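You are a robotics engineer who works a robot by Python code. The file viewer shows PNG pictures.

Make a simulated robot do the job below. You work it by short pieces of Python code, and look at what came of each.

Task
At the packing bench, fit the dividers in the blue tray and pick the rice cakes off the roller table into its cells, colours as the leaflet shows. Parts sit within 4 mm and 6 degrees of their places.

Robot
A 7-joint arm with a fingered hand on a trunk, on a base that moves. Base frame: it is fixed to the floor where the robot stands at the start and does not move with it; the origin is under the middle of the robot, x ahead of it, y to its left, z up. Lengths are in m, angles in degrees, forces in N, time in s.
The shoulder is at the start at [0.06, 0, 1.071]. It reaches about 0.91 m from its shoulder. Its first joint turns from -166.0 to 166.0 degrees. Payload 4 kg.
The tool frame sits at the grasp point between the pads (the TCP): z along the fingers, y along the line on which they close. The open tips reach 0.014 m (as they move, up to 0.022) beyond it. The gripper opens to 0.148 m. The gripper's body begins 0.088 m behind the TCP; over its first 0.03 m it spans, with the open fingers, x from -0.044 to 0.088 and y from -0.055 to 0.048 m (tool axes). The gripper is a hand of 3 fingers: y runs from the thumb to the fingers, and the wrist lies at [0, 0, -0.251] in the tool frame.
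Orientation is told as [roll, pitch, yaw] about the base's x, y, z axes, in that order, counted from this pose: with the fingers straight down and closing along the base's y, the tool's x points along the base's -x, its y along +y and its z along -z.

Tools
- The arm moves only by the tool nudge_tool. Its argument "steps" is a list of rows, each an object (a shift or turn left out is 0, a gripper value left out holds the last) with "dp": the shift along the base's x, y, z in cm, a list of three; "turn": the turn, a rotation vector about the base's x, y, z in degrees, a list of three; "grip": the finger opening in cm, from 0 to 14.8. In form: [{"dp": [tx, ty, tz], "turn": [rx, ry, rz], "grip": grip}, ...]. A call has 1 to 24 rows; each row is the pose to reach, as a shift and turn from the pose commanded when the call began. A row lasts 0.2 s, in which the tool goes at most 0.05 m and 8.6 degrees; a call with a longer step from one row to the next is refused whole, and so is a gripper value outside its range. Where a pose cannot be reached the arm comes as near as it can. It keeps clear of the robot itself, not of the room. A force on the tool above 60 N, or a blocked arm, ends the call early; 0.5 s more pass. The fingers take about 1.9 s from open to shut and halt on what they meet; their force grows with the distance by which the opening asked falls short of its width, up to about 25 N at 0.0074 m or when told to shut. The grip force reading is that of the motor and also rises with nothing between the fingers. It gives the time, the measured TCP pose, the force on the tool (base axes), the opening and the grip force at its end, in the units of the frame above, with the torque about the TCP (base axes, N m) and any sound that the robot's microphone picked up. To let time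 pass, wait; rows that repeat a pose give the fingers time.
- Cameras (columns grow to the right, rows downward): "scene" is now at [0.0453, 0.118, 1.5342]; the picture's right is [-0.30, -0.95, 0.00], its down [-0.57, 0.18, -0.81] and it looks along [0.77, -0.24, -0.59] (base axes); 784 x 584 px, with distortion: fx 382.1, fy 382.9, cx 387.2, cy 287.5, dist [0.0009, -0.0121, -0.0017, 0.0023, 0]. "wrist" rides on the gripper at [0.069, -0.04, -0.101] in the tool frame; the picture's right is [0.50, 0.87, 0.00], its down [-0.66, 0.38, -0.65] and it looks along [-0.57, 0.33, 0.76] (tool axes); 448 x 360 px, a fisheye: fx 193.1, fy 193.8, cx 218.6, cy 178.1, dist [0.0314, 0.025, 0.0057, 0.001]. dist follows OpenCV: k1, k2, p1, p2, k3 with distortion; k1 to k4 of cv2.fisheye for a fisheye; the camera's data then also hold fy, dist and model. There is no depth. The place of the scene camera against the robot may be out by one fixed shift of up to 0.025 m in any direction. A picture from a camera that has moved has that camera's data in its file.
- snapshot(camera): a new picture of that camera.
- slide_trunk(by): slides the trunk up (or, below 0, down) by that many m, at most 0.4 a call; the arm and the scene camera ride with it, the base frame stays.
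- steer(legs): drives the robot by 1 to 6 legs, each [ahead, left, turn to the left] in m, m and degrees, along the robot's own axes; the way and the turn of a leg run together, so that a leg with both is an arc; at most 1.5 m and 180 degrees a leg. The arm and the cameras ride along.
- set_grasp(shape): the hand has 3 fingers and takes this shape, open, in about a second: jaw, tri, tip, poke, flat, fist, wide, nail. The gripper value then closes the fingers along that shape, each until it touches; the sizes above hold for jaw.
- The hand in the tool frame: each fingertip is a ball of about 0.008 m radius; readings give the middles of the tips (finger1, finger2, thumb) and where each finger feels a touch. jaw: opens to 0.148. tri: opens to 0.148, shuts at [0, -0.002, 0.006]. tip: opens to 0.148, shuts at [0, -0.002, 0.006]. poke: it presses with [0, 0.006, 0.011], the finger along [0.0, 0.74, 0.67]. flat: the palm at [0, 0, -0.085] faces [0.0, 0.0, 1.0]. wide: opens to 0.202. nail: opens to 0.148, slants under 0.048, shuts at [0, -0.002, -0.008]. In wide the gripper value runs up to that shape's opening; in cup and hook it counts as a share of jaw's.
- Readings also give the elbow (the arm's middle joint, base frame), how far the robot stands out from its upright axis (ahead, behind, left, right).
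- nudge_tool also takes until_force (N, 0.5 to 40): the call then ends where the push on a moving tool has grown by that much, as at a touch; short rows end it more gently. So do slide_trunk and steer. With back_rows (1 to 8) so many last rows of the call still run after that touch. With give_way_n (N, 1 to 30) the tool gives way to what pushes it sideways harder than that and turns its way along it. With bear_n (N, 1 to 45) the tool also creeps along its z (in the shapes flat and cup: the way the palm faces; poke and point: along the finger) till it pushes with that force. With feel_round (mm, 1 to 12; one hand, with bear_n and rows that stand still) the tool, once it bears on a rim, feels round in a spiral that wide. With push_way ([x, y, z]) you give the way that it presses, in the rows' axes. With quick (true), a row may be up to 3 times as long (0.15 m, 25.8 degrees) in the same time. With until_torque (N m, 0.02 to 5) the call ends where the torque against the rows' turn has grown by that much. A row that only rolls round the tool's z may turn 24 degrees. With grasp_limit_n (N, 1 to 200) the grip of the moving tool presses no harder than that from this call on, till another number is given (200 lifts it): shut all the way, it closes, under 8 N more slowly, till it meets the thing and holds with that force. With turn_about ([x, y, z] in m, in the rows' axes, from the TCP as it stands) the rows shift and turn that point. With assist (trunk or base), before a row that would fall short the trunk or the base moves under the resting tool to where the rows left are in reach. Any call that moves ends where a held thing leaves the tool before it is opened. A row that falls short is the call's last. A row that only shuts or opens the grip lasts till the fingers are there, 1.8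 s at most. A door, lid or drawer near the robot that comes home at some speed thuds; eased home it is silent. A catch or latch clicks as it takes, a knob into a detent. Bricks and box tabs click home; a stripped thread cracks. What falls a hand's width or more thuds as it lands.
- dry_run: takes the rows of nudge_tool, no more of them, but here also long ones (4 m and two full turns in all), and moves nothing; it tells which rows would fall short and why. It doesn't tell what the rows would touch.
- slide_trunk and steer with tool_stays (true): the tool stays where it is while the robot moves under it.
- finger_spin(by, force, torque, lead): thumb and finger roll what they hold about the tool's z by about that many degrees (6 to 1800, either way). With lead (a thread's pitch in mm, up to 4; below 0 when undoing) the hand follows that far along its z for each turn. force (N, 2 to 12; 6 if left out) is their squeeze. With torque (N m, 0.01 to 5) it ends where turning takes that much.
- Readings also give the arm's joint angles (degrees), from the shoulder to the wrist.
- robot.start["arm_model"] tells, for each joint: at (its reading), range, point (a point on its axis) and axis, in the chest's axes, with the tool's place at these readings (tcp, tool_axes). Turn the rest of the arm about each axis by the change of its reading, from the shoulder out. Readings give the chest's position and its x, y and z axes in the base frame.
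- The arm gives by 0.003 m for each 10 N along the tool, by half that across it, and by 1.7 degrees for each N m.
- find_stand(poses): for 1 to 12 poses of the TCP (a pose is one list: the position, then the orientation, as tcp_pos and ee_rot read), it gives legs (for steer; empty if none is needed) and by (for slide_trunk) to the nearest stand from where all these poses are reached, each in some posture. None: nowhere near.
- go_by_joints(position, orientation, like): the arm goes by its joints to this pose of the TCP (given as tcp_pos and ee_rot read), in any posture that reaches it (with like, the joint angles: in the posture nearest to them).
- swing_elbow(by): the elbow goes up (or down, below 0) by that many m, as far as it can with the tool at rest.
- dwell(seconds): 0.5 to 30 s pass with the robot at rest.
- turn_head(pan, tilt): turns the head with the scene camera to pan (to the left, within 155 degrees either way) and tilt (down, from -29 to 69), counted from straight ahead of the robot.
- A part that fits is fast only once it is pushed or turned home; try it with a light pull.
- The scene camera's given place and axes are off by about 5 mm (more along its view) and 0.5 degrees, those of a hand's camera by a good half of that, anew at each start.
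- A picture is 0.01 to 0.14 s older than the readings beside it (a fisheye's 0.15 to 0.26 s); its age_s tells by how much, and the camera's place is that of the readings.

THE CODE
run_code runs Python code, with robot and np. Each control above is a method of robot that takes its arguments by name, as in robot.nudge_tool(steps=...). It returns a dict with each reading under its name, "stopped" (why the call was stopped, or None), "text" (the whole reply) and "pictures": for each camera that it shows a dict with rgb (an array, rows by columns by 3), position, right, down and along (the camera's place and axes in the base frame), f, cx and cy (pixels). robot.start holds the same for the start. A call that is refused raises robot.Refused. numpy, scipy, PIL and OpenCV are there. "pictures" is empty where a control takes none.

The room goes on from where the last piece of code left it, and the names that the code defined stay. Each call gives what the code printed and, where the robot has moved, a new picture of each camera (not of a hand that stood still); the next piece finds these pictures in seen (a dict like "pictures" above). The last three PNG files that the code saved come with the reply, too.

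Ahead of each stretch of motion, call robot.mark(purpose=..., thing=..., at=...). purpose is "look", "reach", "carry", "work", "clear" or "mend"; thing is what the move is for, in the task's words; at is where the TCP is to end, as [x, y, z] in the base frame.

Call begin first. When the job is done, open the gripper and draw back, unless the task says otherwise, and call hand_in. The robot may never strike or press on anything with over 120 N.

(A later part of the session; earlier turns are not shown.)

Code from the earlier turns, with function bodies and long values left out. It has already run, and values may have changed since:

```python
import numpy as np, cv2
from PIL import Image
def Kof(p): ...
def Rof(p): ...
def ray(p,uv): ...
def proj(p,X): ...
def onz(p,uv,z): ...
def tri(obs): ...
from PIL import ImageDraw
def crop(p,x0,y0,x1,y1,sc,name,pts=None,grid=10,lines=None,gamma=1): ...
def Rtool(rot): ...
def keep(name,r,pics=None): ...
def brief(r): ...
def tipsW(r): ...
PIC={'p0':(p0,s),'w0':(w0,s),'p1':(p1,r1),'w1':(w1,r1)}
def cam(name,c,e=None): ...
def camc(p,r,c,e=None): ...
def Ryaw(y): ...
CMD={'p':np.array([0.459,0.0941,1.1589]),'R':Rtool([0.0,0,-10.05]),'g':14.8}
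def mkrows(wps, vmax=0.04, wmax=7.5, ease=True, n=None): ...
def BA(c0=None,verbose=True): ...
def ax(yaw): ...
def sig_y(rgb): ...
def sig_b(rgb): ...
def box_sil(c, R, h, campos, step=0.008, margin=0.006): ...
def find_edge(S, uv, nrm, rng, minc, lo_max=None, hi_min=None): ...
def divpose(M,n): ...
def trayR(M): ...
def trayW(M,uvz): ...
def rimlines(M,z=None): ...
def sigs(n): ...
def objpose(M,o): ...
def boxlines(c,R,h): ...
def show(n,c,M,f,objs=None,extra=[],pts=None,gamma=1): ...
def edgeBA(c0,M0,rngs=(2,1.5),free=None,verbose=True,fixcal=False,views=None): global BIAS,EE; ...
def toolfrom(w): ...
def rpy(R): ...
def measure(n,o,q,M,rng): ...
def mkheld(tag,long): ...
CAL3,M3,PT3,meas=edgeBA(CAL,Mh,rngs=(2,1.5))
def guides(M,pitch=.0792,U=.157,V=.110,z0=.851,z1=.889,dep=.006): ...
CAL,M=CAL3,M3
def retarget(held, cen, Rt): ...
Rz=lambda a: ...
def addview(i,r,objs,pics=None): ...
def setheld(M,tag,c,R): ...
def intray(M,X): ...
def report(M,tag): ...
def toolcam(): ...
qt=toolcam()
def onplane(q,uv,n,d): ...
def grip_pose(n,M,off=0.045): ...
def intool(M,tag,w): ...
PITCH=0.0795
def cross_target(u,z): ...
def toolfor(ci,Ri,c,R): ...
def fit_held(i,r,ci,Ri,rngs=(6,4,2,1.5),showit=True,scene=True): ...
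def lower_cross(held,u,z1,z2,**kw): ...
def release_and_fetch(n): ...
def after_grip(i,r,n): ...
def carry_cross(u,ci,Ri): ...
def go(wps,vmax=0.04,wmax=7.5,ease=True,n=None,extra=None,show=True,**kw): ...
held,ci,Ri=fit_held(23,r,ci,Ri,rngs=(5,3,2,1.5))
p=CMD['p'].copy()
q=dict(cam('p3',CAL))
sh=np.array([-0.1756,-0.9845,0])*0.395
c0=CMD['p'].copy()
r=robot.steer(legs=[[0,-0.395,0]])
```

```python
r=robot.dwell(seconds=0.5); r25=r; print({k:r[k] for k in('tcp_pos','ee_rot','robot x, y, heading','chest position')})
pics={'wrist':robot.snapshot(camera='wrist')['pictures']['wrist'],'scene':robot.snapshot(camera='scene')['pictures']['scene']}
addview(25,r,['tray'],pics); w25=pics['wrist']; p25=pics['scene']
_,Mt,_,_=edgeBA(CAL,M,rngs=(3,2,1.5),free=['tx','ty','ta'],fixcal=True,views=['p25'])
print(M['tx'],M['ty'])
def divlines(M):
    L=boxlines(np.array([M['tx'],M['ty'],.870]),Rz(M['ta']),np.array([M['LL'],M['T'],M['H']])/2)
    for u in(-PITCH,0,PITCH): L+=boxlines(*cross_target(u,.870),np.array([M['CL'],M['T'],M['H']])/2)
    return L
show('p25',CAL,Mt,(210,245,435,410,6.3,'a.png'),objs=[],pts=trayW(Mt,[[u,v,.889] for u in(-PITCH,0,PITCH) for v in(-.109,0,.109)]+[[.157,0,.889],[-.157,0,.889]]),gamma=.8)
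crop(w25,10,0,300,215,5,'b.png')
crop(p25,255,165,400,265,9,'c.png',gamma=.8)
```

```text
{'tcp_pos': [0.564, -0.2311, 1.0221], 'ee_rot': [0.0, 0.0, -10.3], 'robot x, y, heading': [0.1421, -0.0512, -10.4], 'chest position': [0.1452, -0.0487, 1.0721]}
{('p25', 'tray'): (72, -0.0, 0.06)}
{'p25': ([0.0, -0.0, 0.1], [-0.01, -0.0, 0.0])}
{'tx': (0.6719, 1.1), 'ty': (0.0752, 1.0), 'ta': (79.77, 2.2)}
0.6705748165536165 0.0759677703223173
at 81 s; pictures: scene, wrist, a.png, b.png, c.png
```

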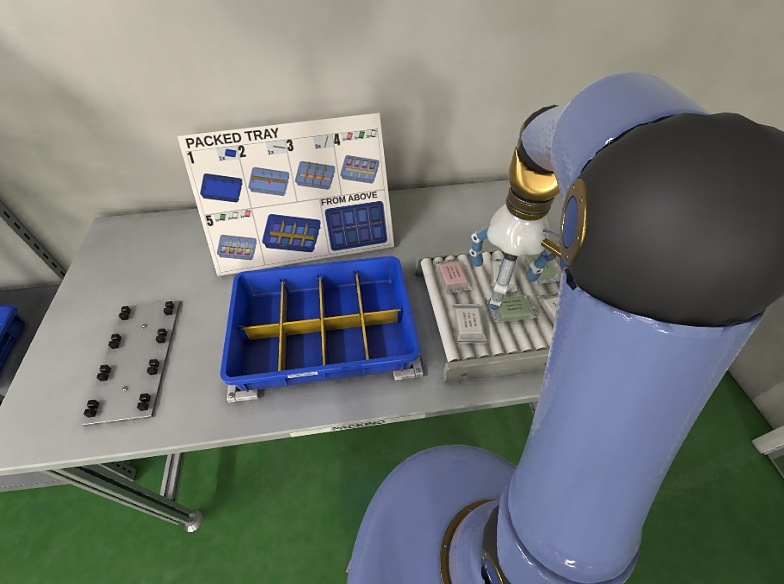

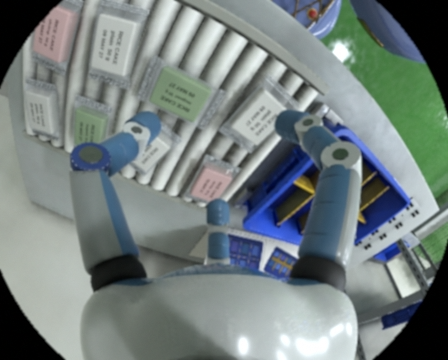

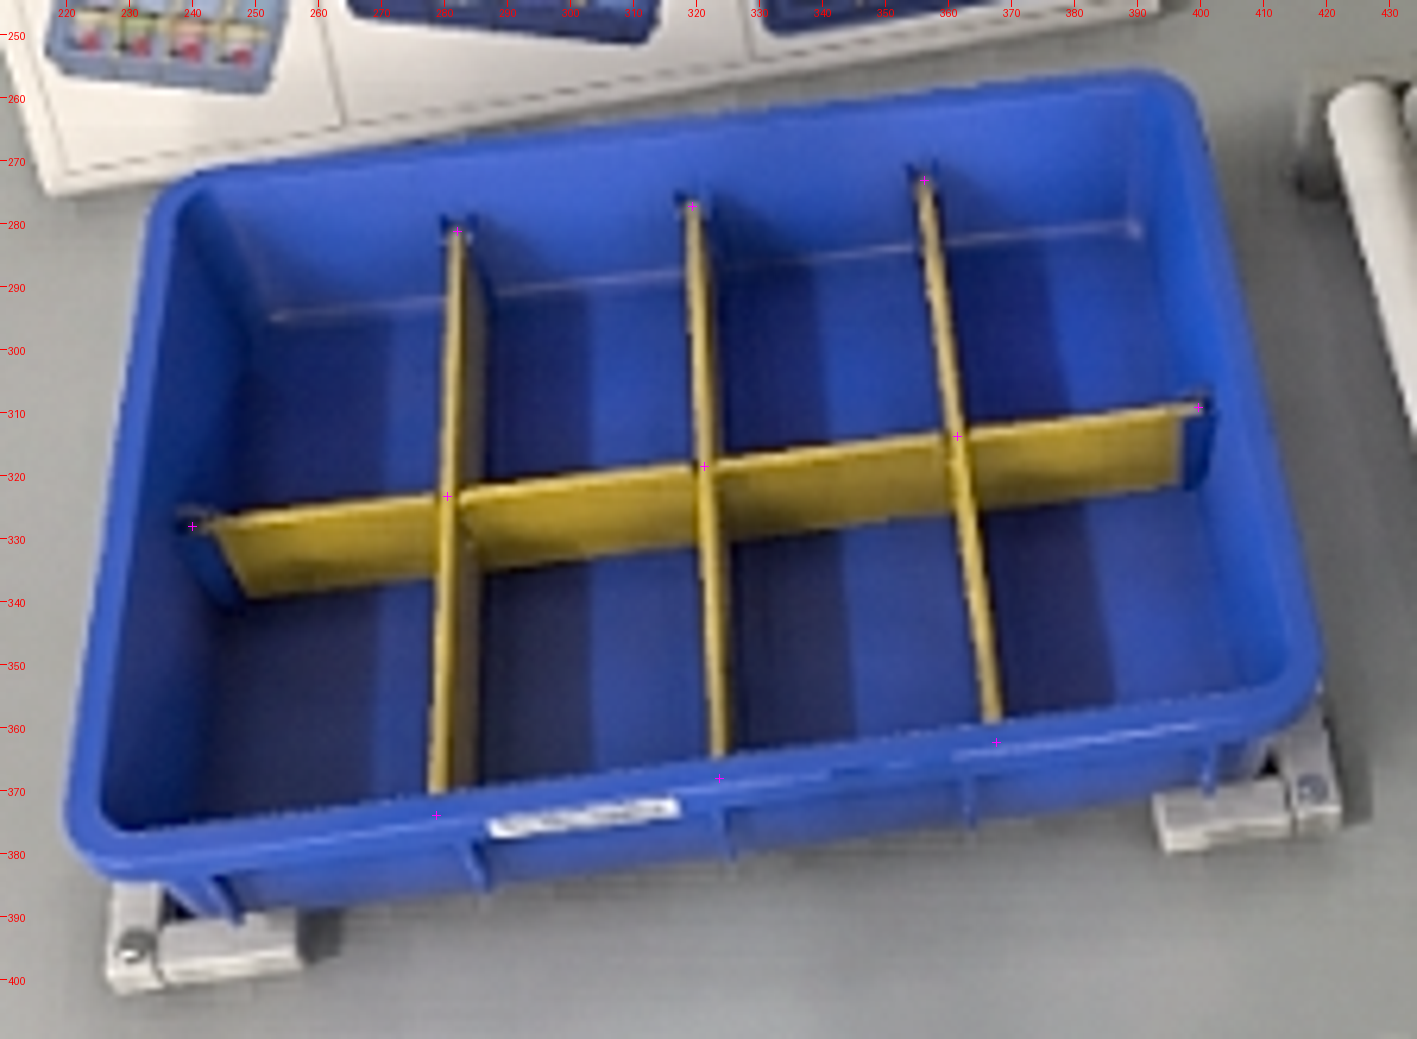

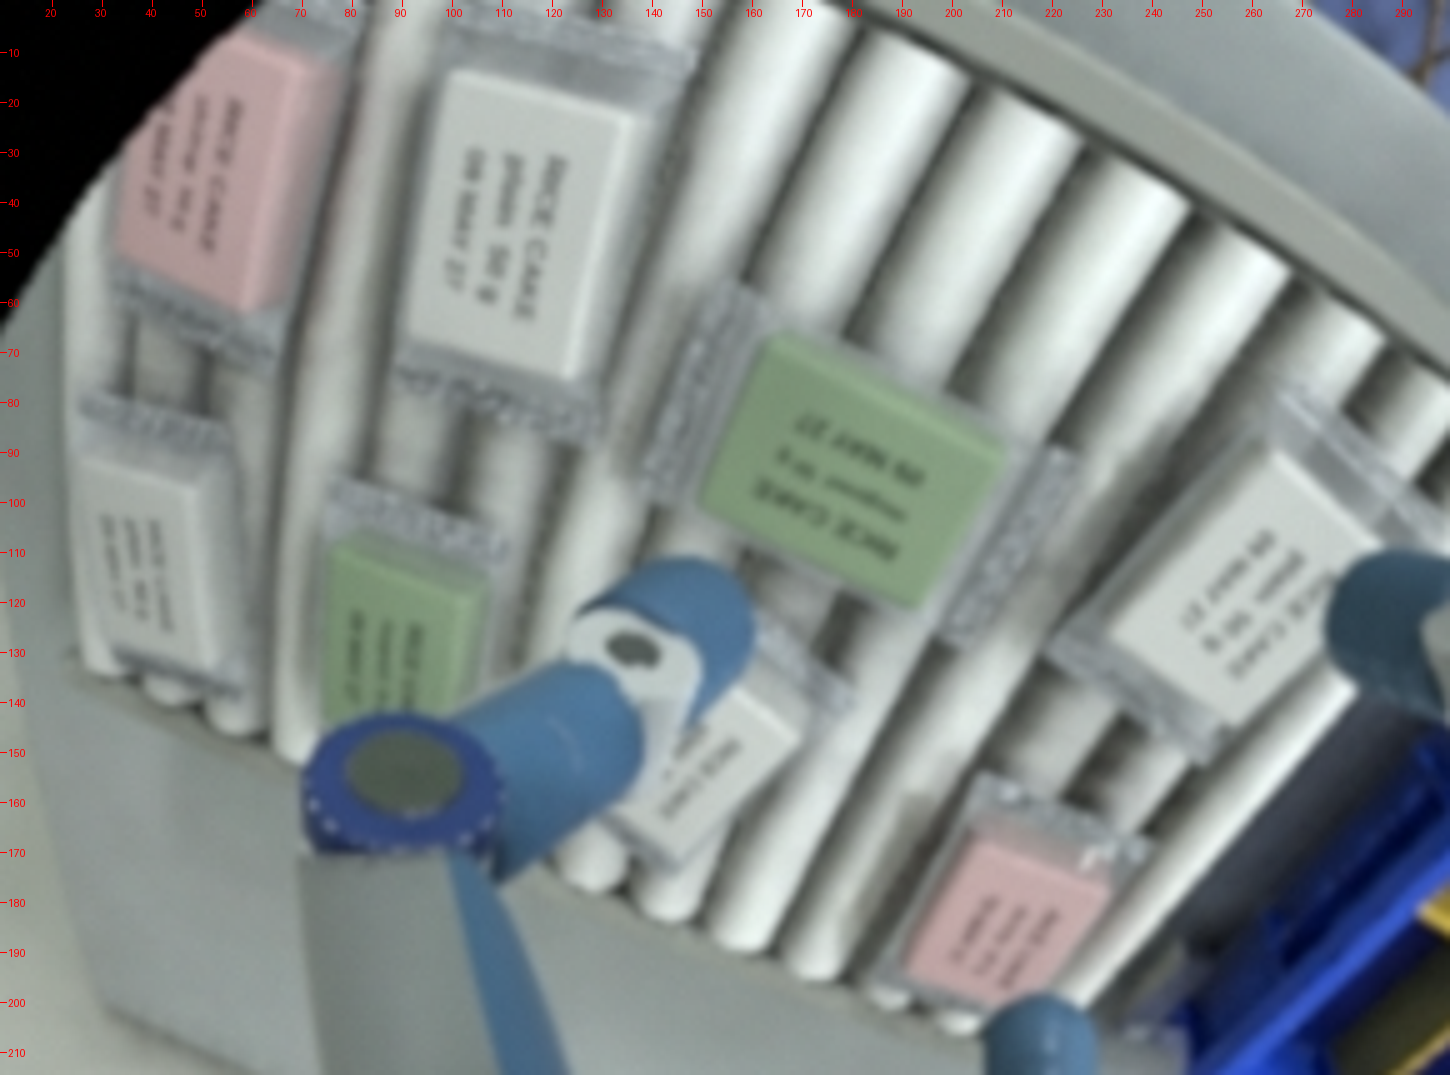

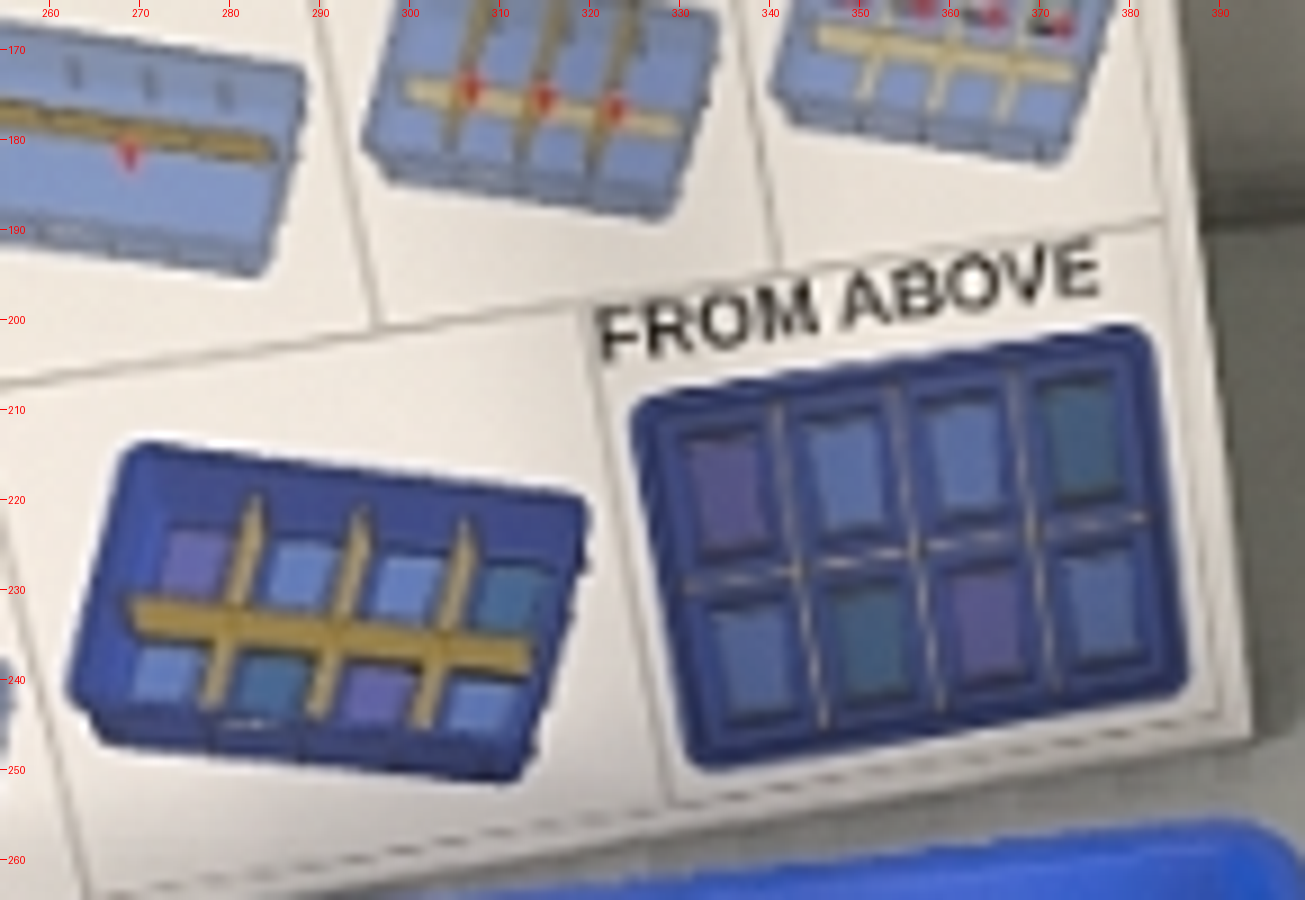

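```python
M.update(tx=0.6717,ty=0.0753,ta=np.radians(79.78))
def rect(q,z,u0,u1,v0,v1,res=0.0003,Mx=None):
    Mx=Mx or M
    us=np.arange(u0,u1,-res); vs=np.arange(v1,v0,-res); U,V=np.meshgrid(us,vs)
    uv=proj(q,trayW(Mx,np.c_[U.ravel(),V.ravel(),np.full(U.size,z)])).astype(np.float32)
    return cv2.remap(q['rgb'],uv[:,0].reshape(U.shape),uv[:,1].reshape(U.shape),cv2.INTER_CUBIC)
def rectshow(q,z,u0,u1,v0,v1,name,res=0.0003,boxes=[],grid=0.02,gamma=1):
    a=rect(q,z,u0,u1,v0,v1,res)
    if gamma!=1: a=(255*(a/255.)**gamma).astype(np.uint8)
    im=Image.fromarray(a); d=ImageDraw.Draw(im); f=lambda u,v:((u0-u)/res,(v1-v)/res)
    for u in np.arange(np.floor(u0/grid)*grid,u1,-grid): x=f(u,0)[0]; d.line([x,0,x,8],fill=(255,0,0)); d.text((x-10,9),'%d'%round(u*1000),fill=(255,0,0))
    for v in np.arange(np.floor(v1/grid)*grid,v0,-grid): y=f(0,v)[1]; d.line([0,y,8,y],fill=(255,0,0)); d.text((10,y-5),'%d'%round(v*1000),fill=(255,0,0))
    for (u,v,a_,L,W) in boxes:
        c,s_=np.cos(np.radians(a_)),np.sin(np.radians(a_)); e1=np.array([s_,c]); e2=np.array([c,-s_])
        P=[np.array([u,v])+i*L/2*e1+j*W/2*e2 for i,j in((1,1),(1,-1),(-1,-1),(-1,1),(1,1))]; d.line([f(*p) for p in P],fill=(255,0,0))
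    if name: im.save(name)
    return im
for n,nm in(('w25','a.png'),('p0','b.png'),('p3','c.png')):
    rectshow(cam(n,CAL,EE.get(n)),0.921,-0.21,-0.60,-0.14,0.12,nm)
```

```text
at 81 s; pictures: a.png, b.png, c.png
```

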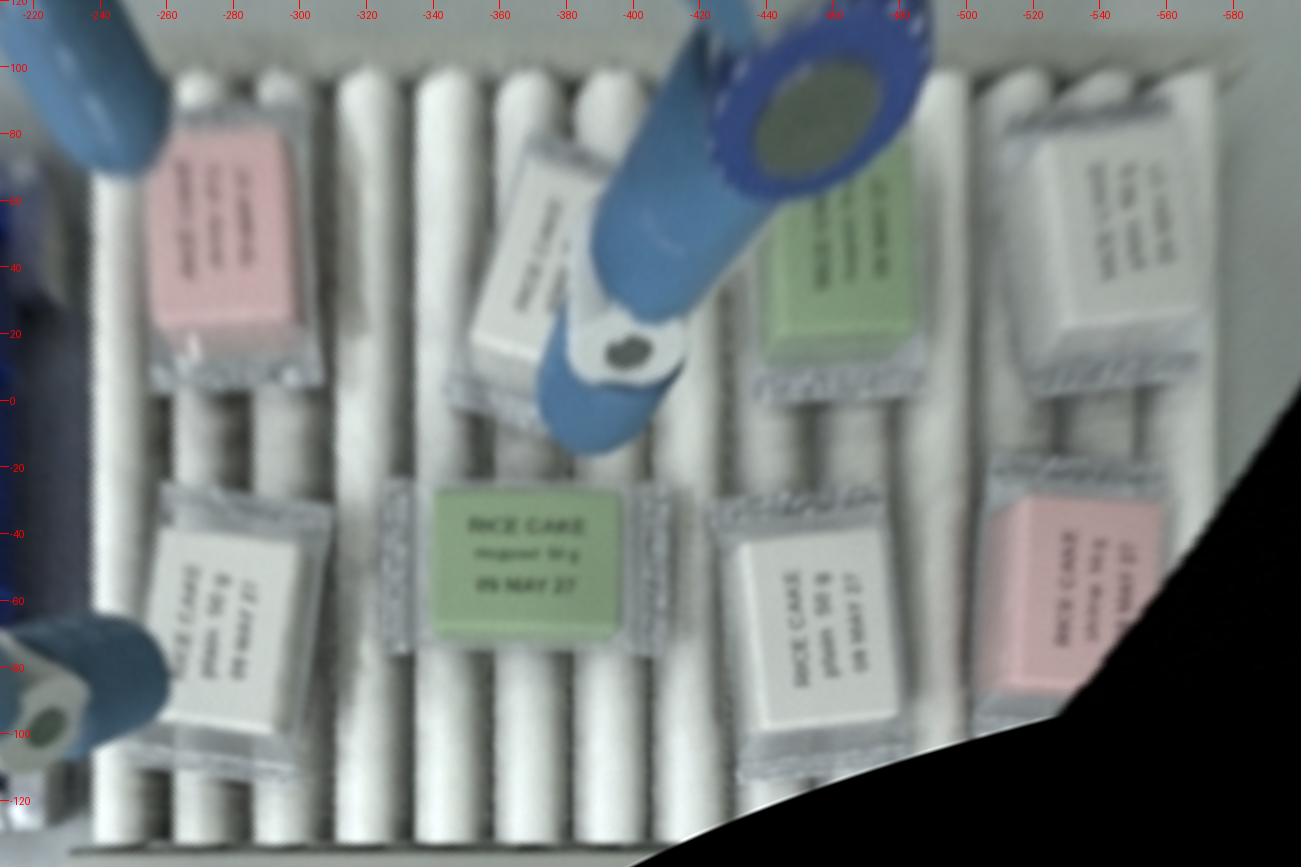

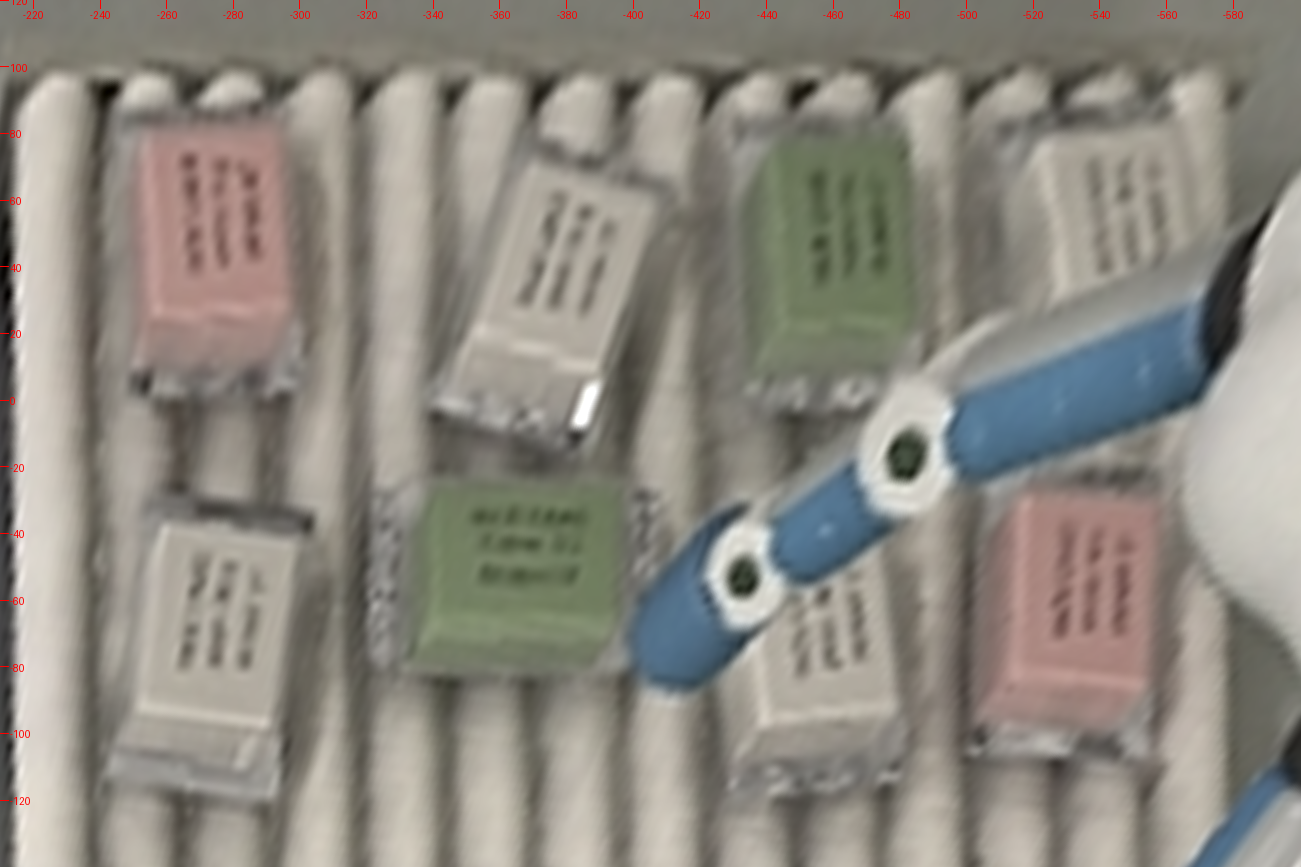

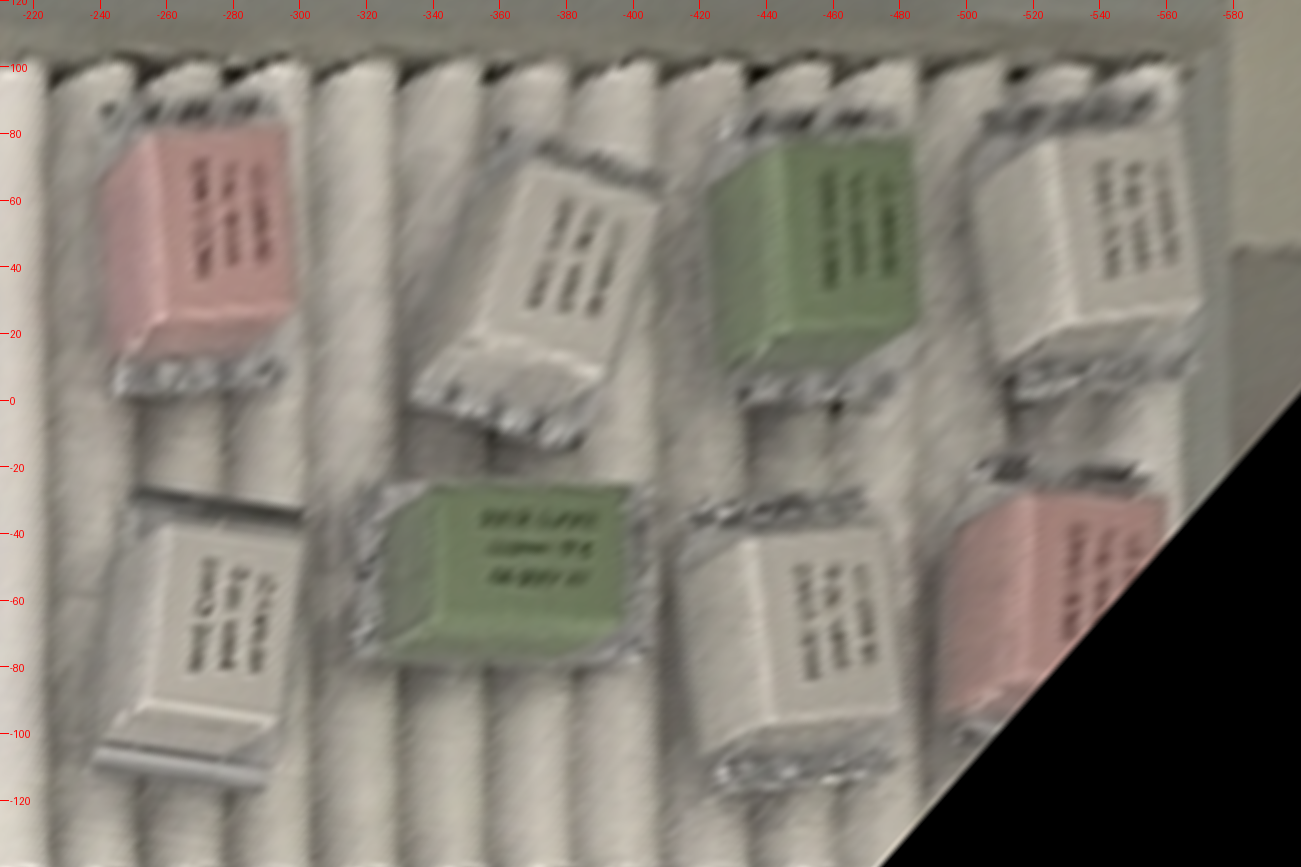

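```python
CL_,CW_,CH_=0.058,0.042,0.018; ZT=0.921
MR=dict(M)  # frame in which the roller cakes were measured
CAKES={'pinkB':(-.276,.0525,3.5),'whiteB2':(-.379,.0395,-18),'greenB':(-.463,.050,2),'whiteB4':(-.546,.0525,6.5),
 'whiteF1':(-.276,-.0685,-7.5),'greenF':(-.3685,-.047,-90),'whiteF3':(-.456,-.068,6),'pinkF':(-.5365,-.0565,-2.5)}
rectshow(cam('w25',CAL),ZT,-0.21,-0.60,-0.14,0.12,'a.png',boxes=[v+(CL_,CW_) for v in CAKES.values()])
rectshow(cam('p3',CAL),ZT,-0.21,-0.60,-0.14,0.12,'b.png',boxes=[v+(CL_,CW_) for v in CAKES.values()])
Y0=np.degrees(M['ta'])-90
def cake_grip(c,flip,off=0.009):
    yaw=Y0+c[2]-(180 if flip else 0); ex,ey=ax(yaw)
    return trayW(MR,[c[0],c[1],0])[0]+off*ey,yaw
tp,Rr=toolfrom(w25); print(tp,rpy(Rr))
CMD.update(p=np.array([0.5643,-0.2310,1.0217]),R=Rtool([0,0,-10.35]),g=9)
g,yaw=cake_grip(CAKES['pinkB'],False); print(g,yaw)
r=go([([g[0]-.01,g[1]-.002,0.975],yaw,8.4),([g[0],g[1],0.955],yaw)],vmax=0.035,extra=[{},{}])
```

```text
[ 0.5644 -0.2313  1.0215] [  0.0419   0.0268 -10.4258]
[ 0.6754 -0.1967  0.    ] -6.719999999999999
{'time_s': 82.4, 'tcp_pos': [0.6752, -0.1965, 0.9547], 'ee_rot': [0.0, 0.1, -6.6], 'force': [0.7, 0.0, -0.5], 'torque': [-0.02, 0.0, -0.02], 'width': 0.0841, 'grip_force': 0.1, 'fingertips': [[0.0424, 0.0249, 0.0061], [-0.0434, 0.0249, 0.0062], [-0.0002, -0.0504, 0.0059]], 'joint angles': [-9.7, 31.0, -21.4, 92.7, 12.8, 58.9, -109.4], 'stopped': None}
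[]
cmd [ 0.6754 -0.1967  0.955 ] err mm [-0.2  0.2 -0.3]
at 82 s; pictures: scene, wrist, a.png, b.png
```

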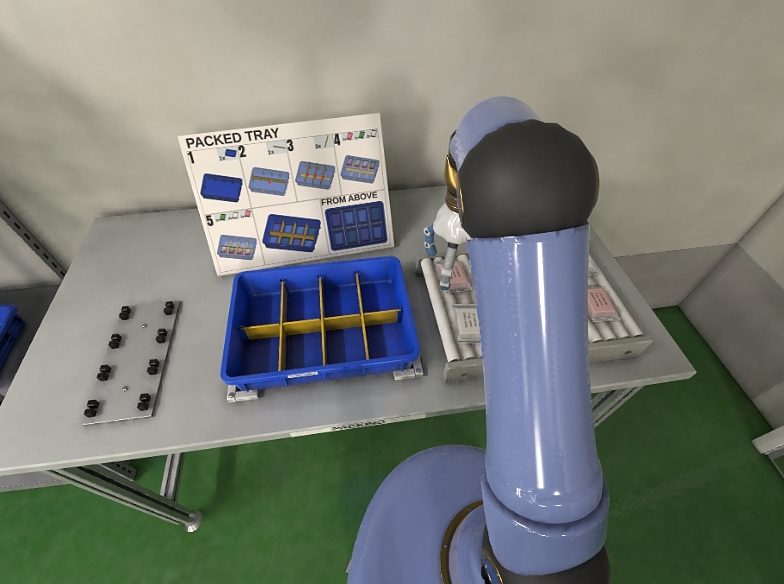

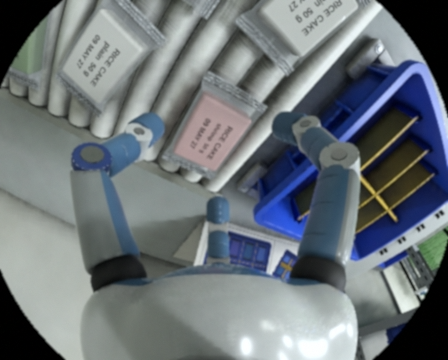

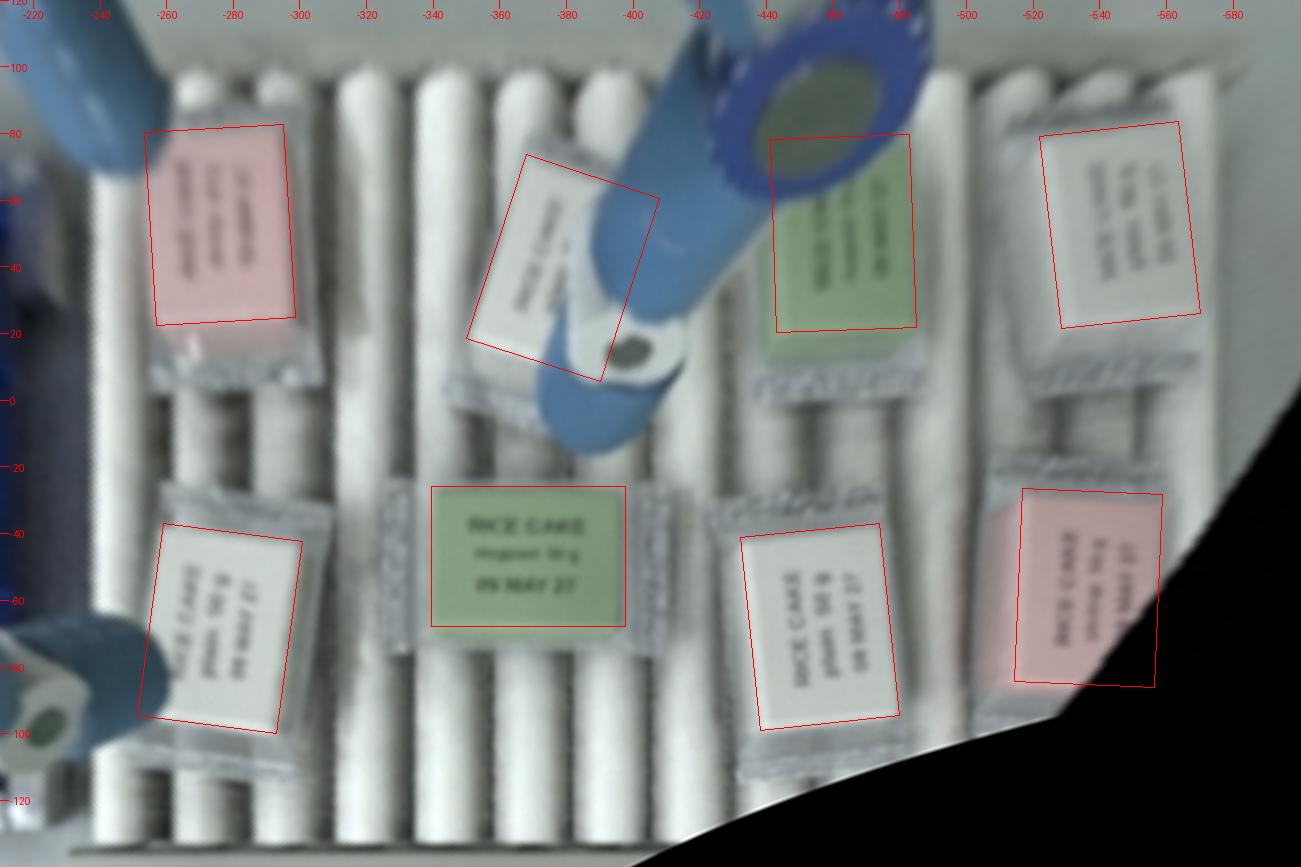

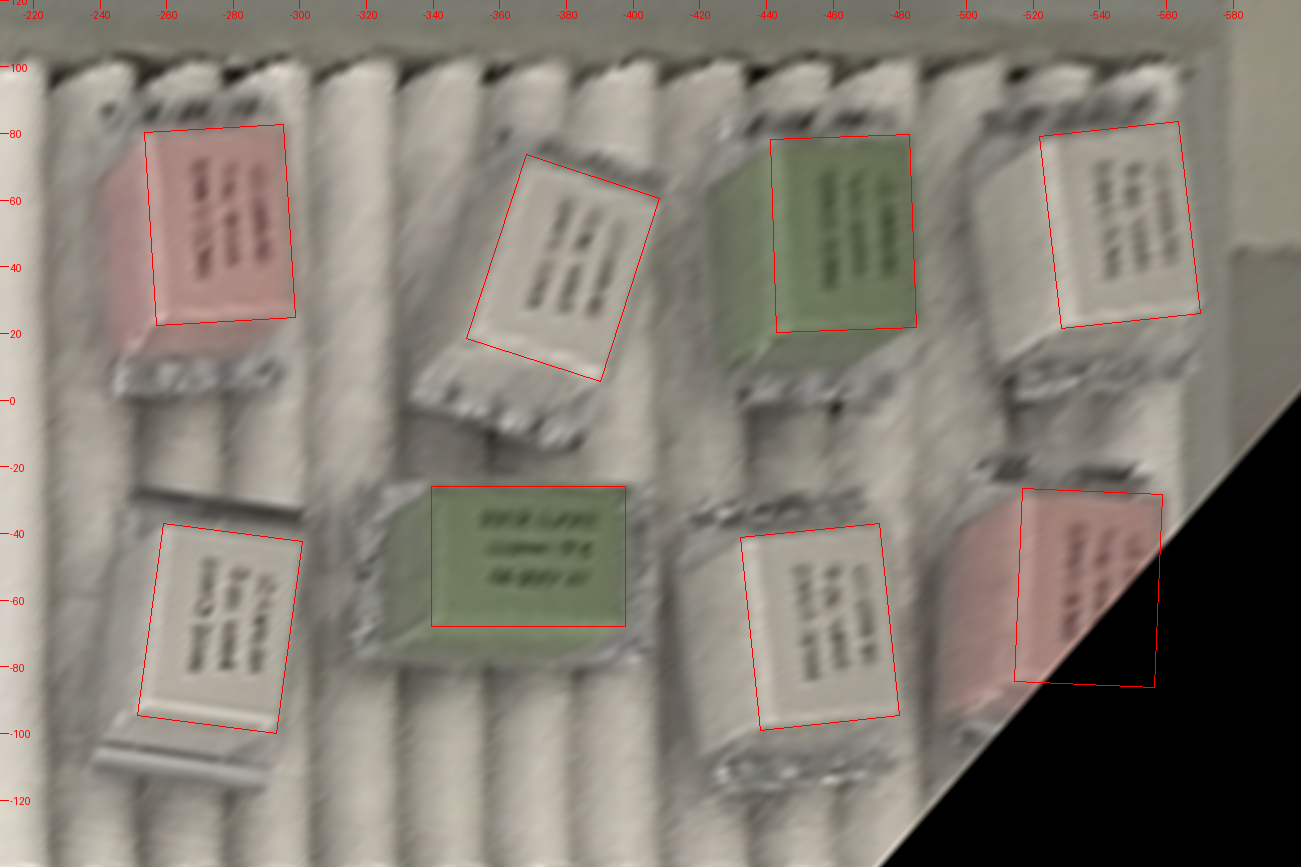

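```python
addview(26,r,[]); tp,Rr=toolfrom(seen['wrist']); print(tp,rpy(Rr),intray(MR,tp))
rectshow(cam('w26',CAL),ZT,-0.21,-0.43,-0.08,0.11,'a.png',res=0.00017,boxes=[v+(CL_,CW_) for v in CAKES.values()],grid=0.01)
```

```text
[ 0.676  -0.1968  0.9555] [ 0.0438  0.0023 -6.5663] [[-0.267   0.0525  0.9555]]
at 82 s; pictures: a.png
```

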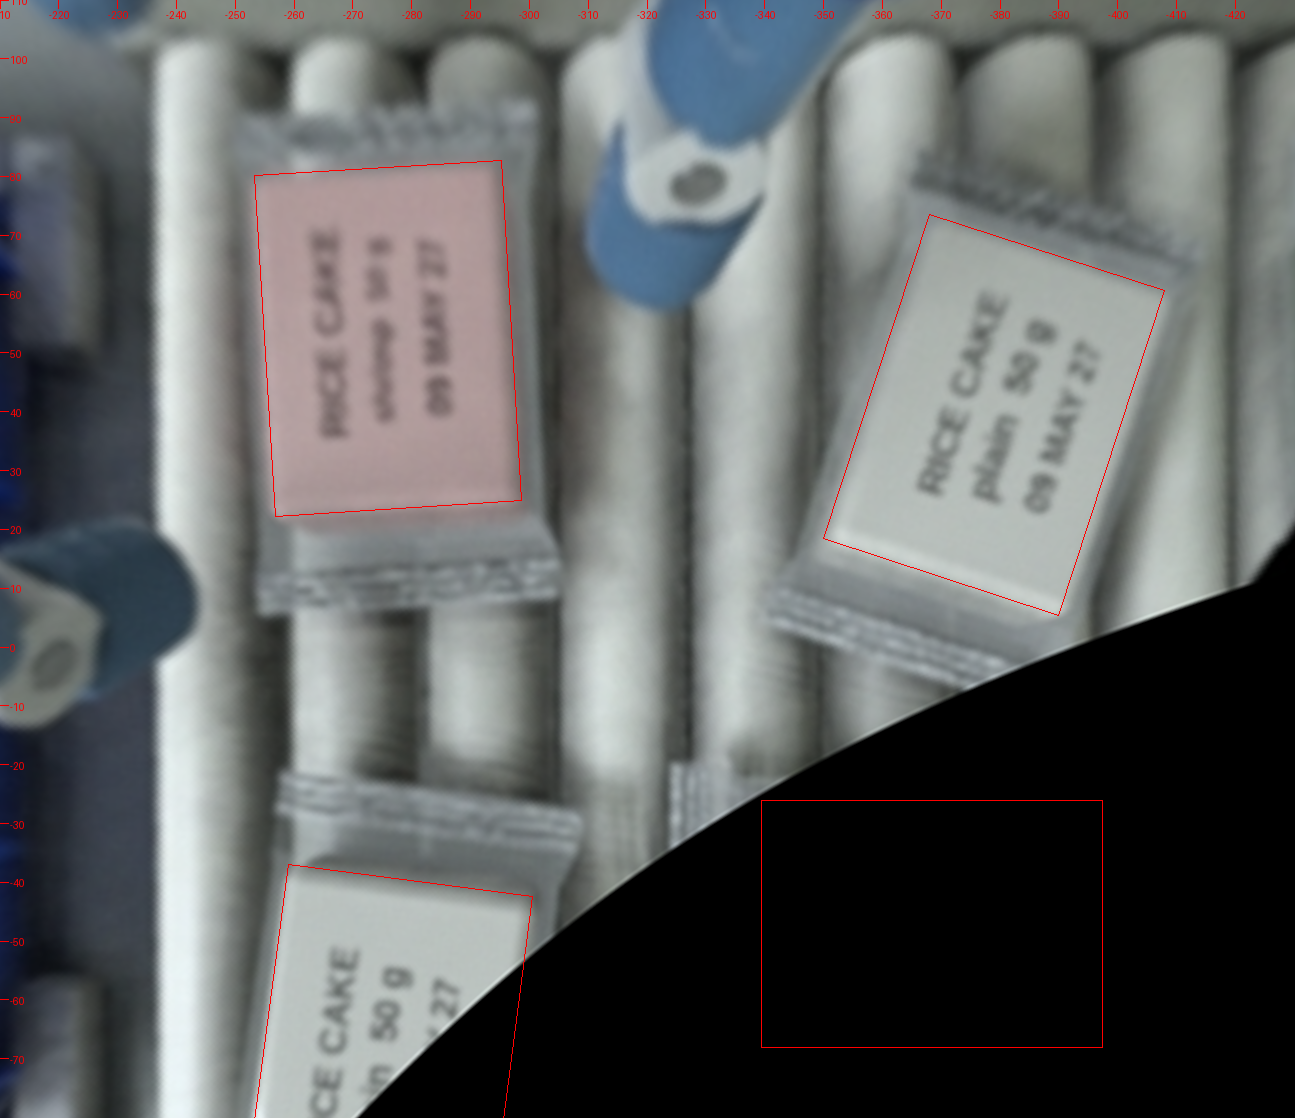

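```python
p=CMD['p'].copy(); p[2]=0.9205; p[0]-=0.0003
r=go([(p,CMD['R'])],vmax=0.012,extra=[{'grip':0},{'grip':0},{'grip':0}],grasp_limit_n=5)
```

```text
{'time_s': 84.6, 'tcp_pos': [0.6747, -0.1952, 0.9243], 'ee_rot': [0.2, 0.1, -6.5], 'force': [-0.6, 1.8, 9.2], 'torque': [0.09, 0.07, 0.01], 'width': 0.0756, 'grip_force': 0.9, 'fingertips': [[0.0405, 0.023, 0.0047], [-0.0404, 0.0228, 0.0046], [0.0002, -0.0449, 0.0061]], 'touch': [[0.0408, 0.0204, 0.0128], [-0.0411, 0.0218, 0.0142], [0.0014, -0.0457, 0.0127]], 'joint angles': [-8.9, 33.3, -20.2, 94.8, 13.8, 54.5, -110.1], 'stopped': None}
[]
cmd [ 0.6751 -0.1967  0.9205] err mm [-0.4  1.5  3.8]
at 85 s; pictures: scene, wrist
```

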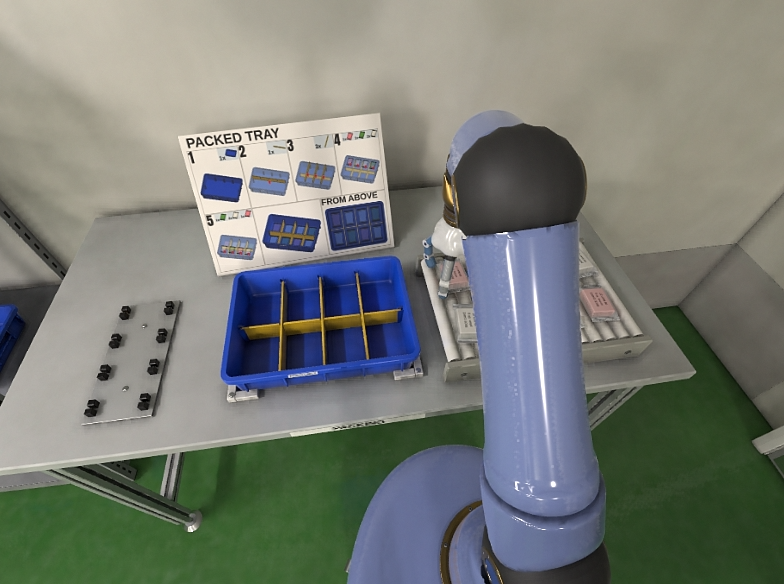

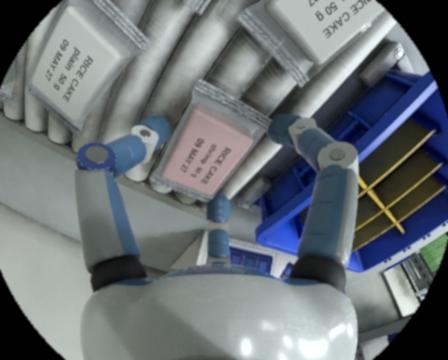

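```python
addview(27,r,[]); print(toolfrom(seen['wrist'])[0])
robot.mark(purpose='mend',thing='pink rice cake',at=[0.675,-0.197,0.928])
rows=[{'dp':[0,0,0.45],'grip':7.9},{'dp':[0,0,0.72],'grip':7.9},{'dp':[0,0,0.72],'grip':7.9},{'dp':[0,0,0.72],'grip':0}]+[{'dp':[0,0,0.72],'grip':0}]*4
r=robot.nudge_tool(steps=rows,grasp_limit_n=5); CMD['p']=CMD['p']+[0,0,0.0072]; print(r['text'])
```

```text
[ 0.676  -0.1949  0.9239]
time_s: 87.1
tcp_pos: [0.6749, -0.1956, 0.9282]
ee_rot: [0.1, 0.1, -6.6]
force: [-0.3, 1.1, 2.0]
mean force: [0.08, 0.31, 0.71]
torque: [0.0, -0.01, 0.01]
width: 0.0642
grip_force: 0.1
shape: jaw
fingertips: [[0.0284, 0.0181, 0.0075], [-0.0279, 0.0185, 0.0078], [0.0002, -0.0492, 0.0058]]
touch: [[0.0281, 0.0109, 0.0079], [-0.0287, 0.011, 0.0081], [-0.0004, -0.0428, 0.0083]]
joint angles: [-9.0, 32.9, -20.3, 94.5, 13.4, 55.0, -109.9]
elbow: [0.4168, -0.0766, 1.3376]
joints allow a turn about the tool's z of: [320.0, -120.0]
trunk travel left (down, up): [-0.507, 0.083]
robot x, y, heading: [0.1421, -0.0511, -10.4]
stands out: [0.611, 0.348, 0.326, 0.315]
chest position: [0.1453, -0.0484, 1.0721]
chest axes: [[0.9836, -0.1802, 0.0], [0.1802, 0.9836, -0.0001], [0.0, 0.0001, 1.0]]
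head pan, tilt: [-8.1, 50.0]
at 87 s; pictures: scene, wrist
```

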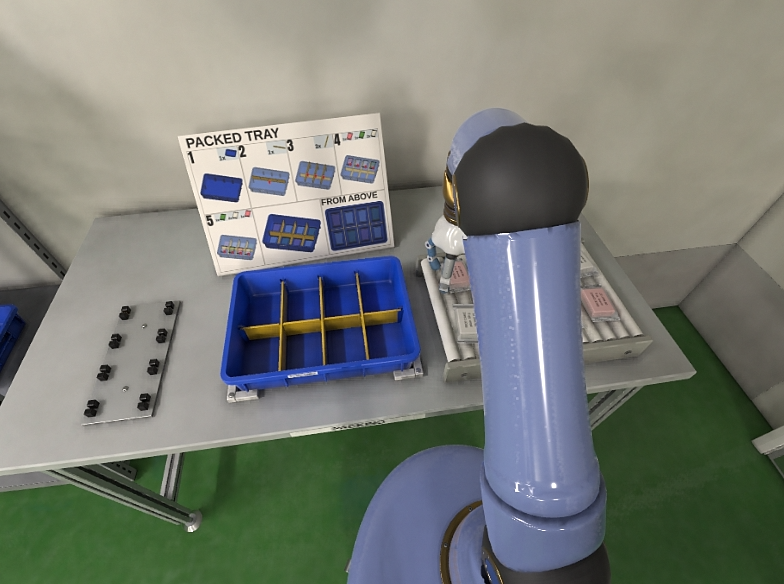

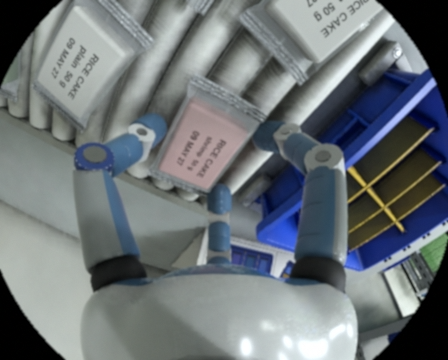

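```python
r=robot.dwell(seconds=0.5); print(r['text'])
w=robot.snapshot(camera='wrist')['pictures']['wrist']; PIC['w28']=(w,r); tp,Rr=toolfrom(w); print(tp,intray(MR,tp))
rectshow(cam('w28',CAL),ZT,-0.21,-0.35,-0.02,0.11,'a.png',res=0.00013,boxes=[CAKES['pinkB']+(CL_,CW_)],grid=0.01)
crop(w,110,50,320,240,6,'b.png',pts=proj(qt,np.r_[r['fingertips'],[t for t in r['touch'] if t]]))
```

```text
time_s: 87.6
tcp_pos: [0.6748, -0.1957, 0.9279]
ee_rot: [0.1, 0.1, -6.6]
force: [0.4, -0.1, 0.3]
mean force: [-0.03, 0.15, 1.11]
torque: [-0.01, -0.02, 0.0]
width: 0.0613
grip_force: 0.1
shape: jaw
fingertips: [[0.0229, 0.0151, 0.0059], [-0.0227, 0.014, 0.0056], [0.0003, -0.0525, 0.006]]
touch: [[0.0231, 0.0079, 0.0083], [-0.023, 0.0079, 0.0079], [-0.0004, -0.0464, 0.0083]]
joint angles: [-9.0, 33.0, -20.3, 94.5, 13.5, 55.0, -109.9]
elbow: [0.4168, -0.0766, 1.3376]
trunk travel left (down, up): [-0.507, 0.083]
robot x, y, heading: [0.1421, -0.0511, -10.4]
stands out: [0.607, 0.348, 0.326, 0.315]
chest position: [0.1453, -0.0485, 1.0721]
chest axes: [[0.9836, -0.1802, 0.0], [0.1802, 0.9836, -0.0001], [0.0, 0.0001, 1.0]]
head pan, tilt: [-8.1, 49.9]
[ 0.6759 -0.1967  0.9287] [[-0.267   0.0524  0.9287]]
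at 88 s; pictures: scene, wrist, a.png, b.png
```

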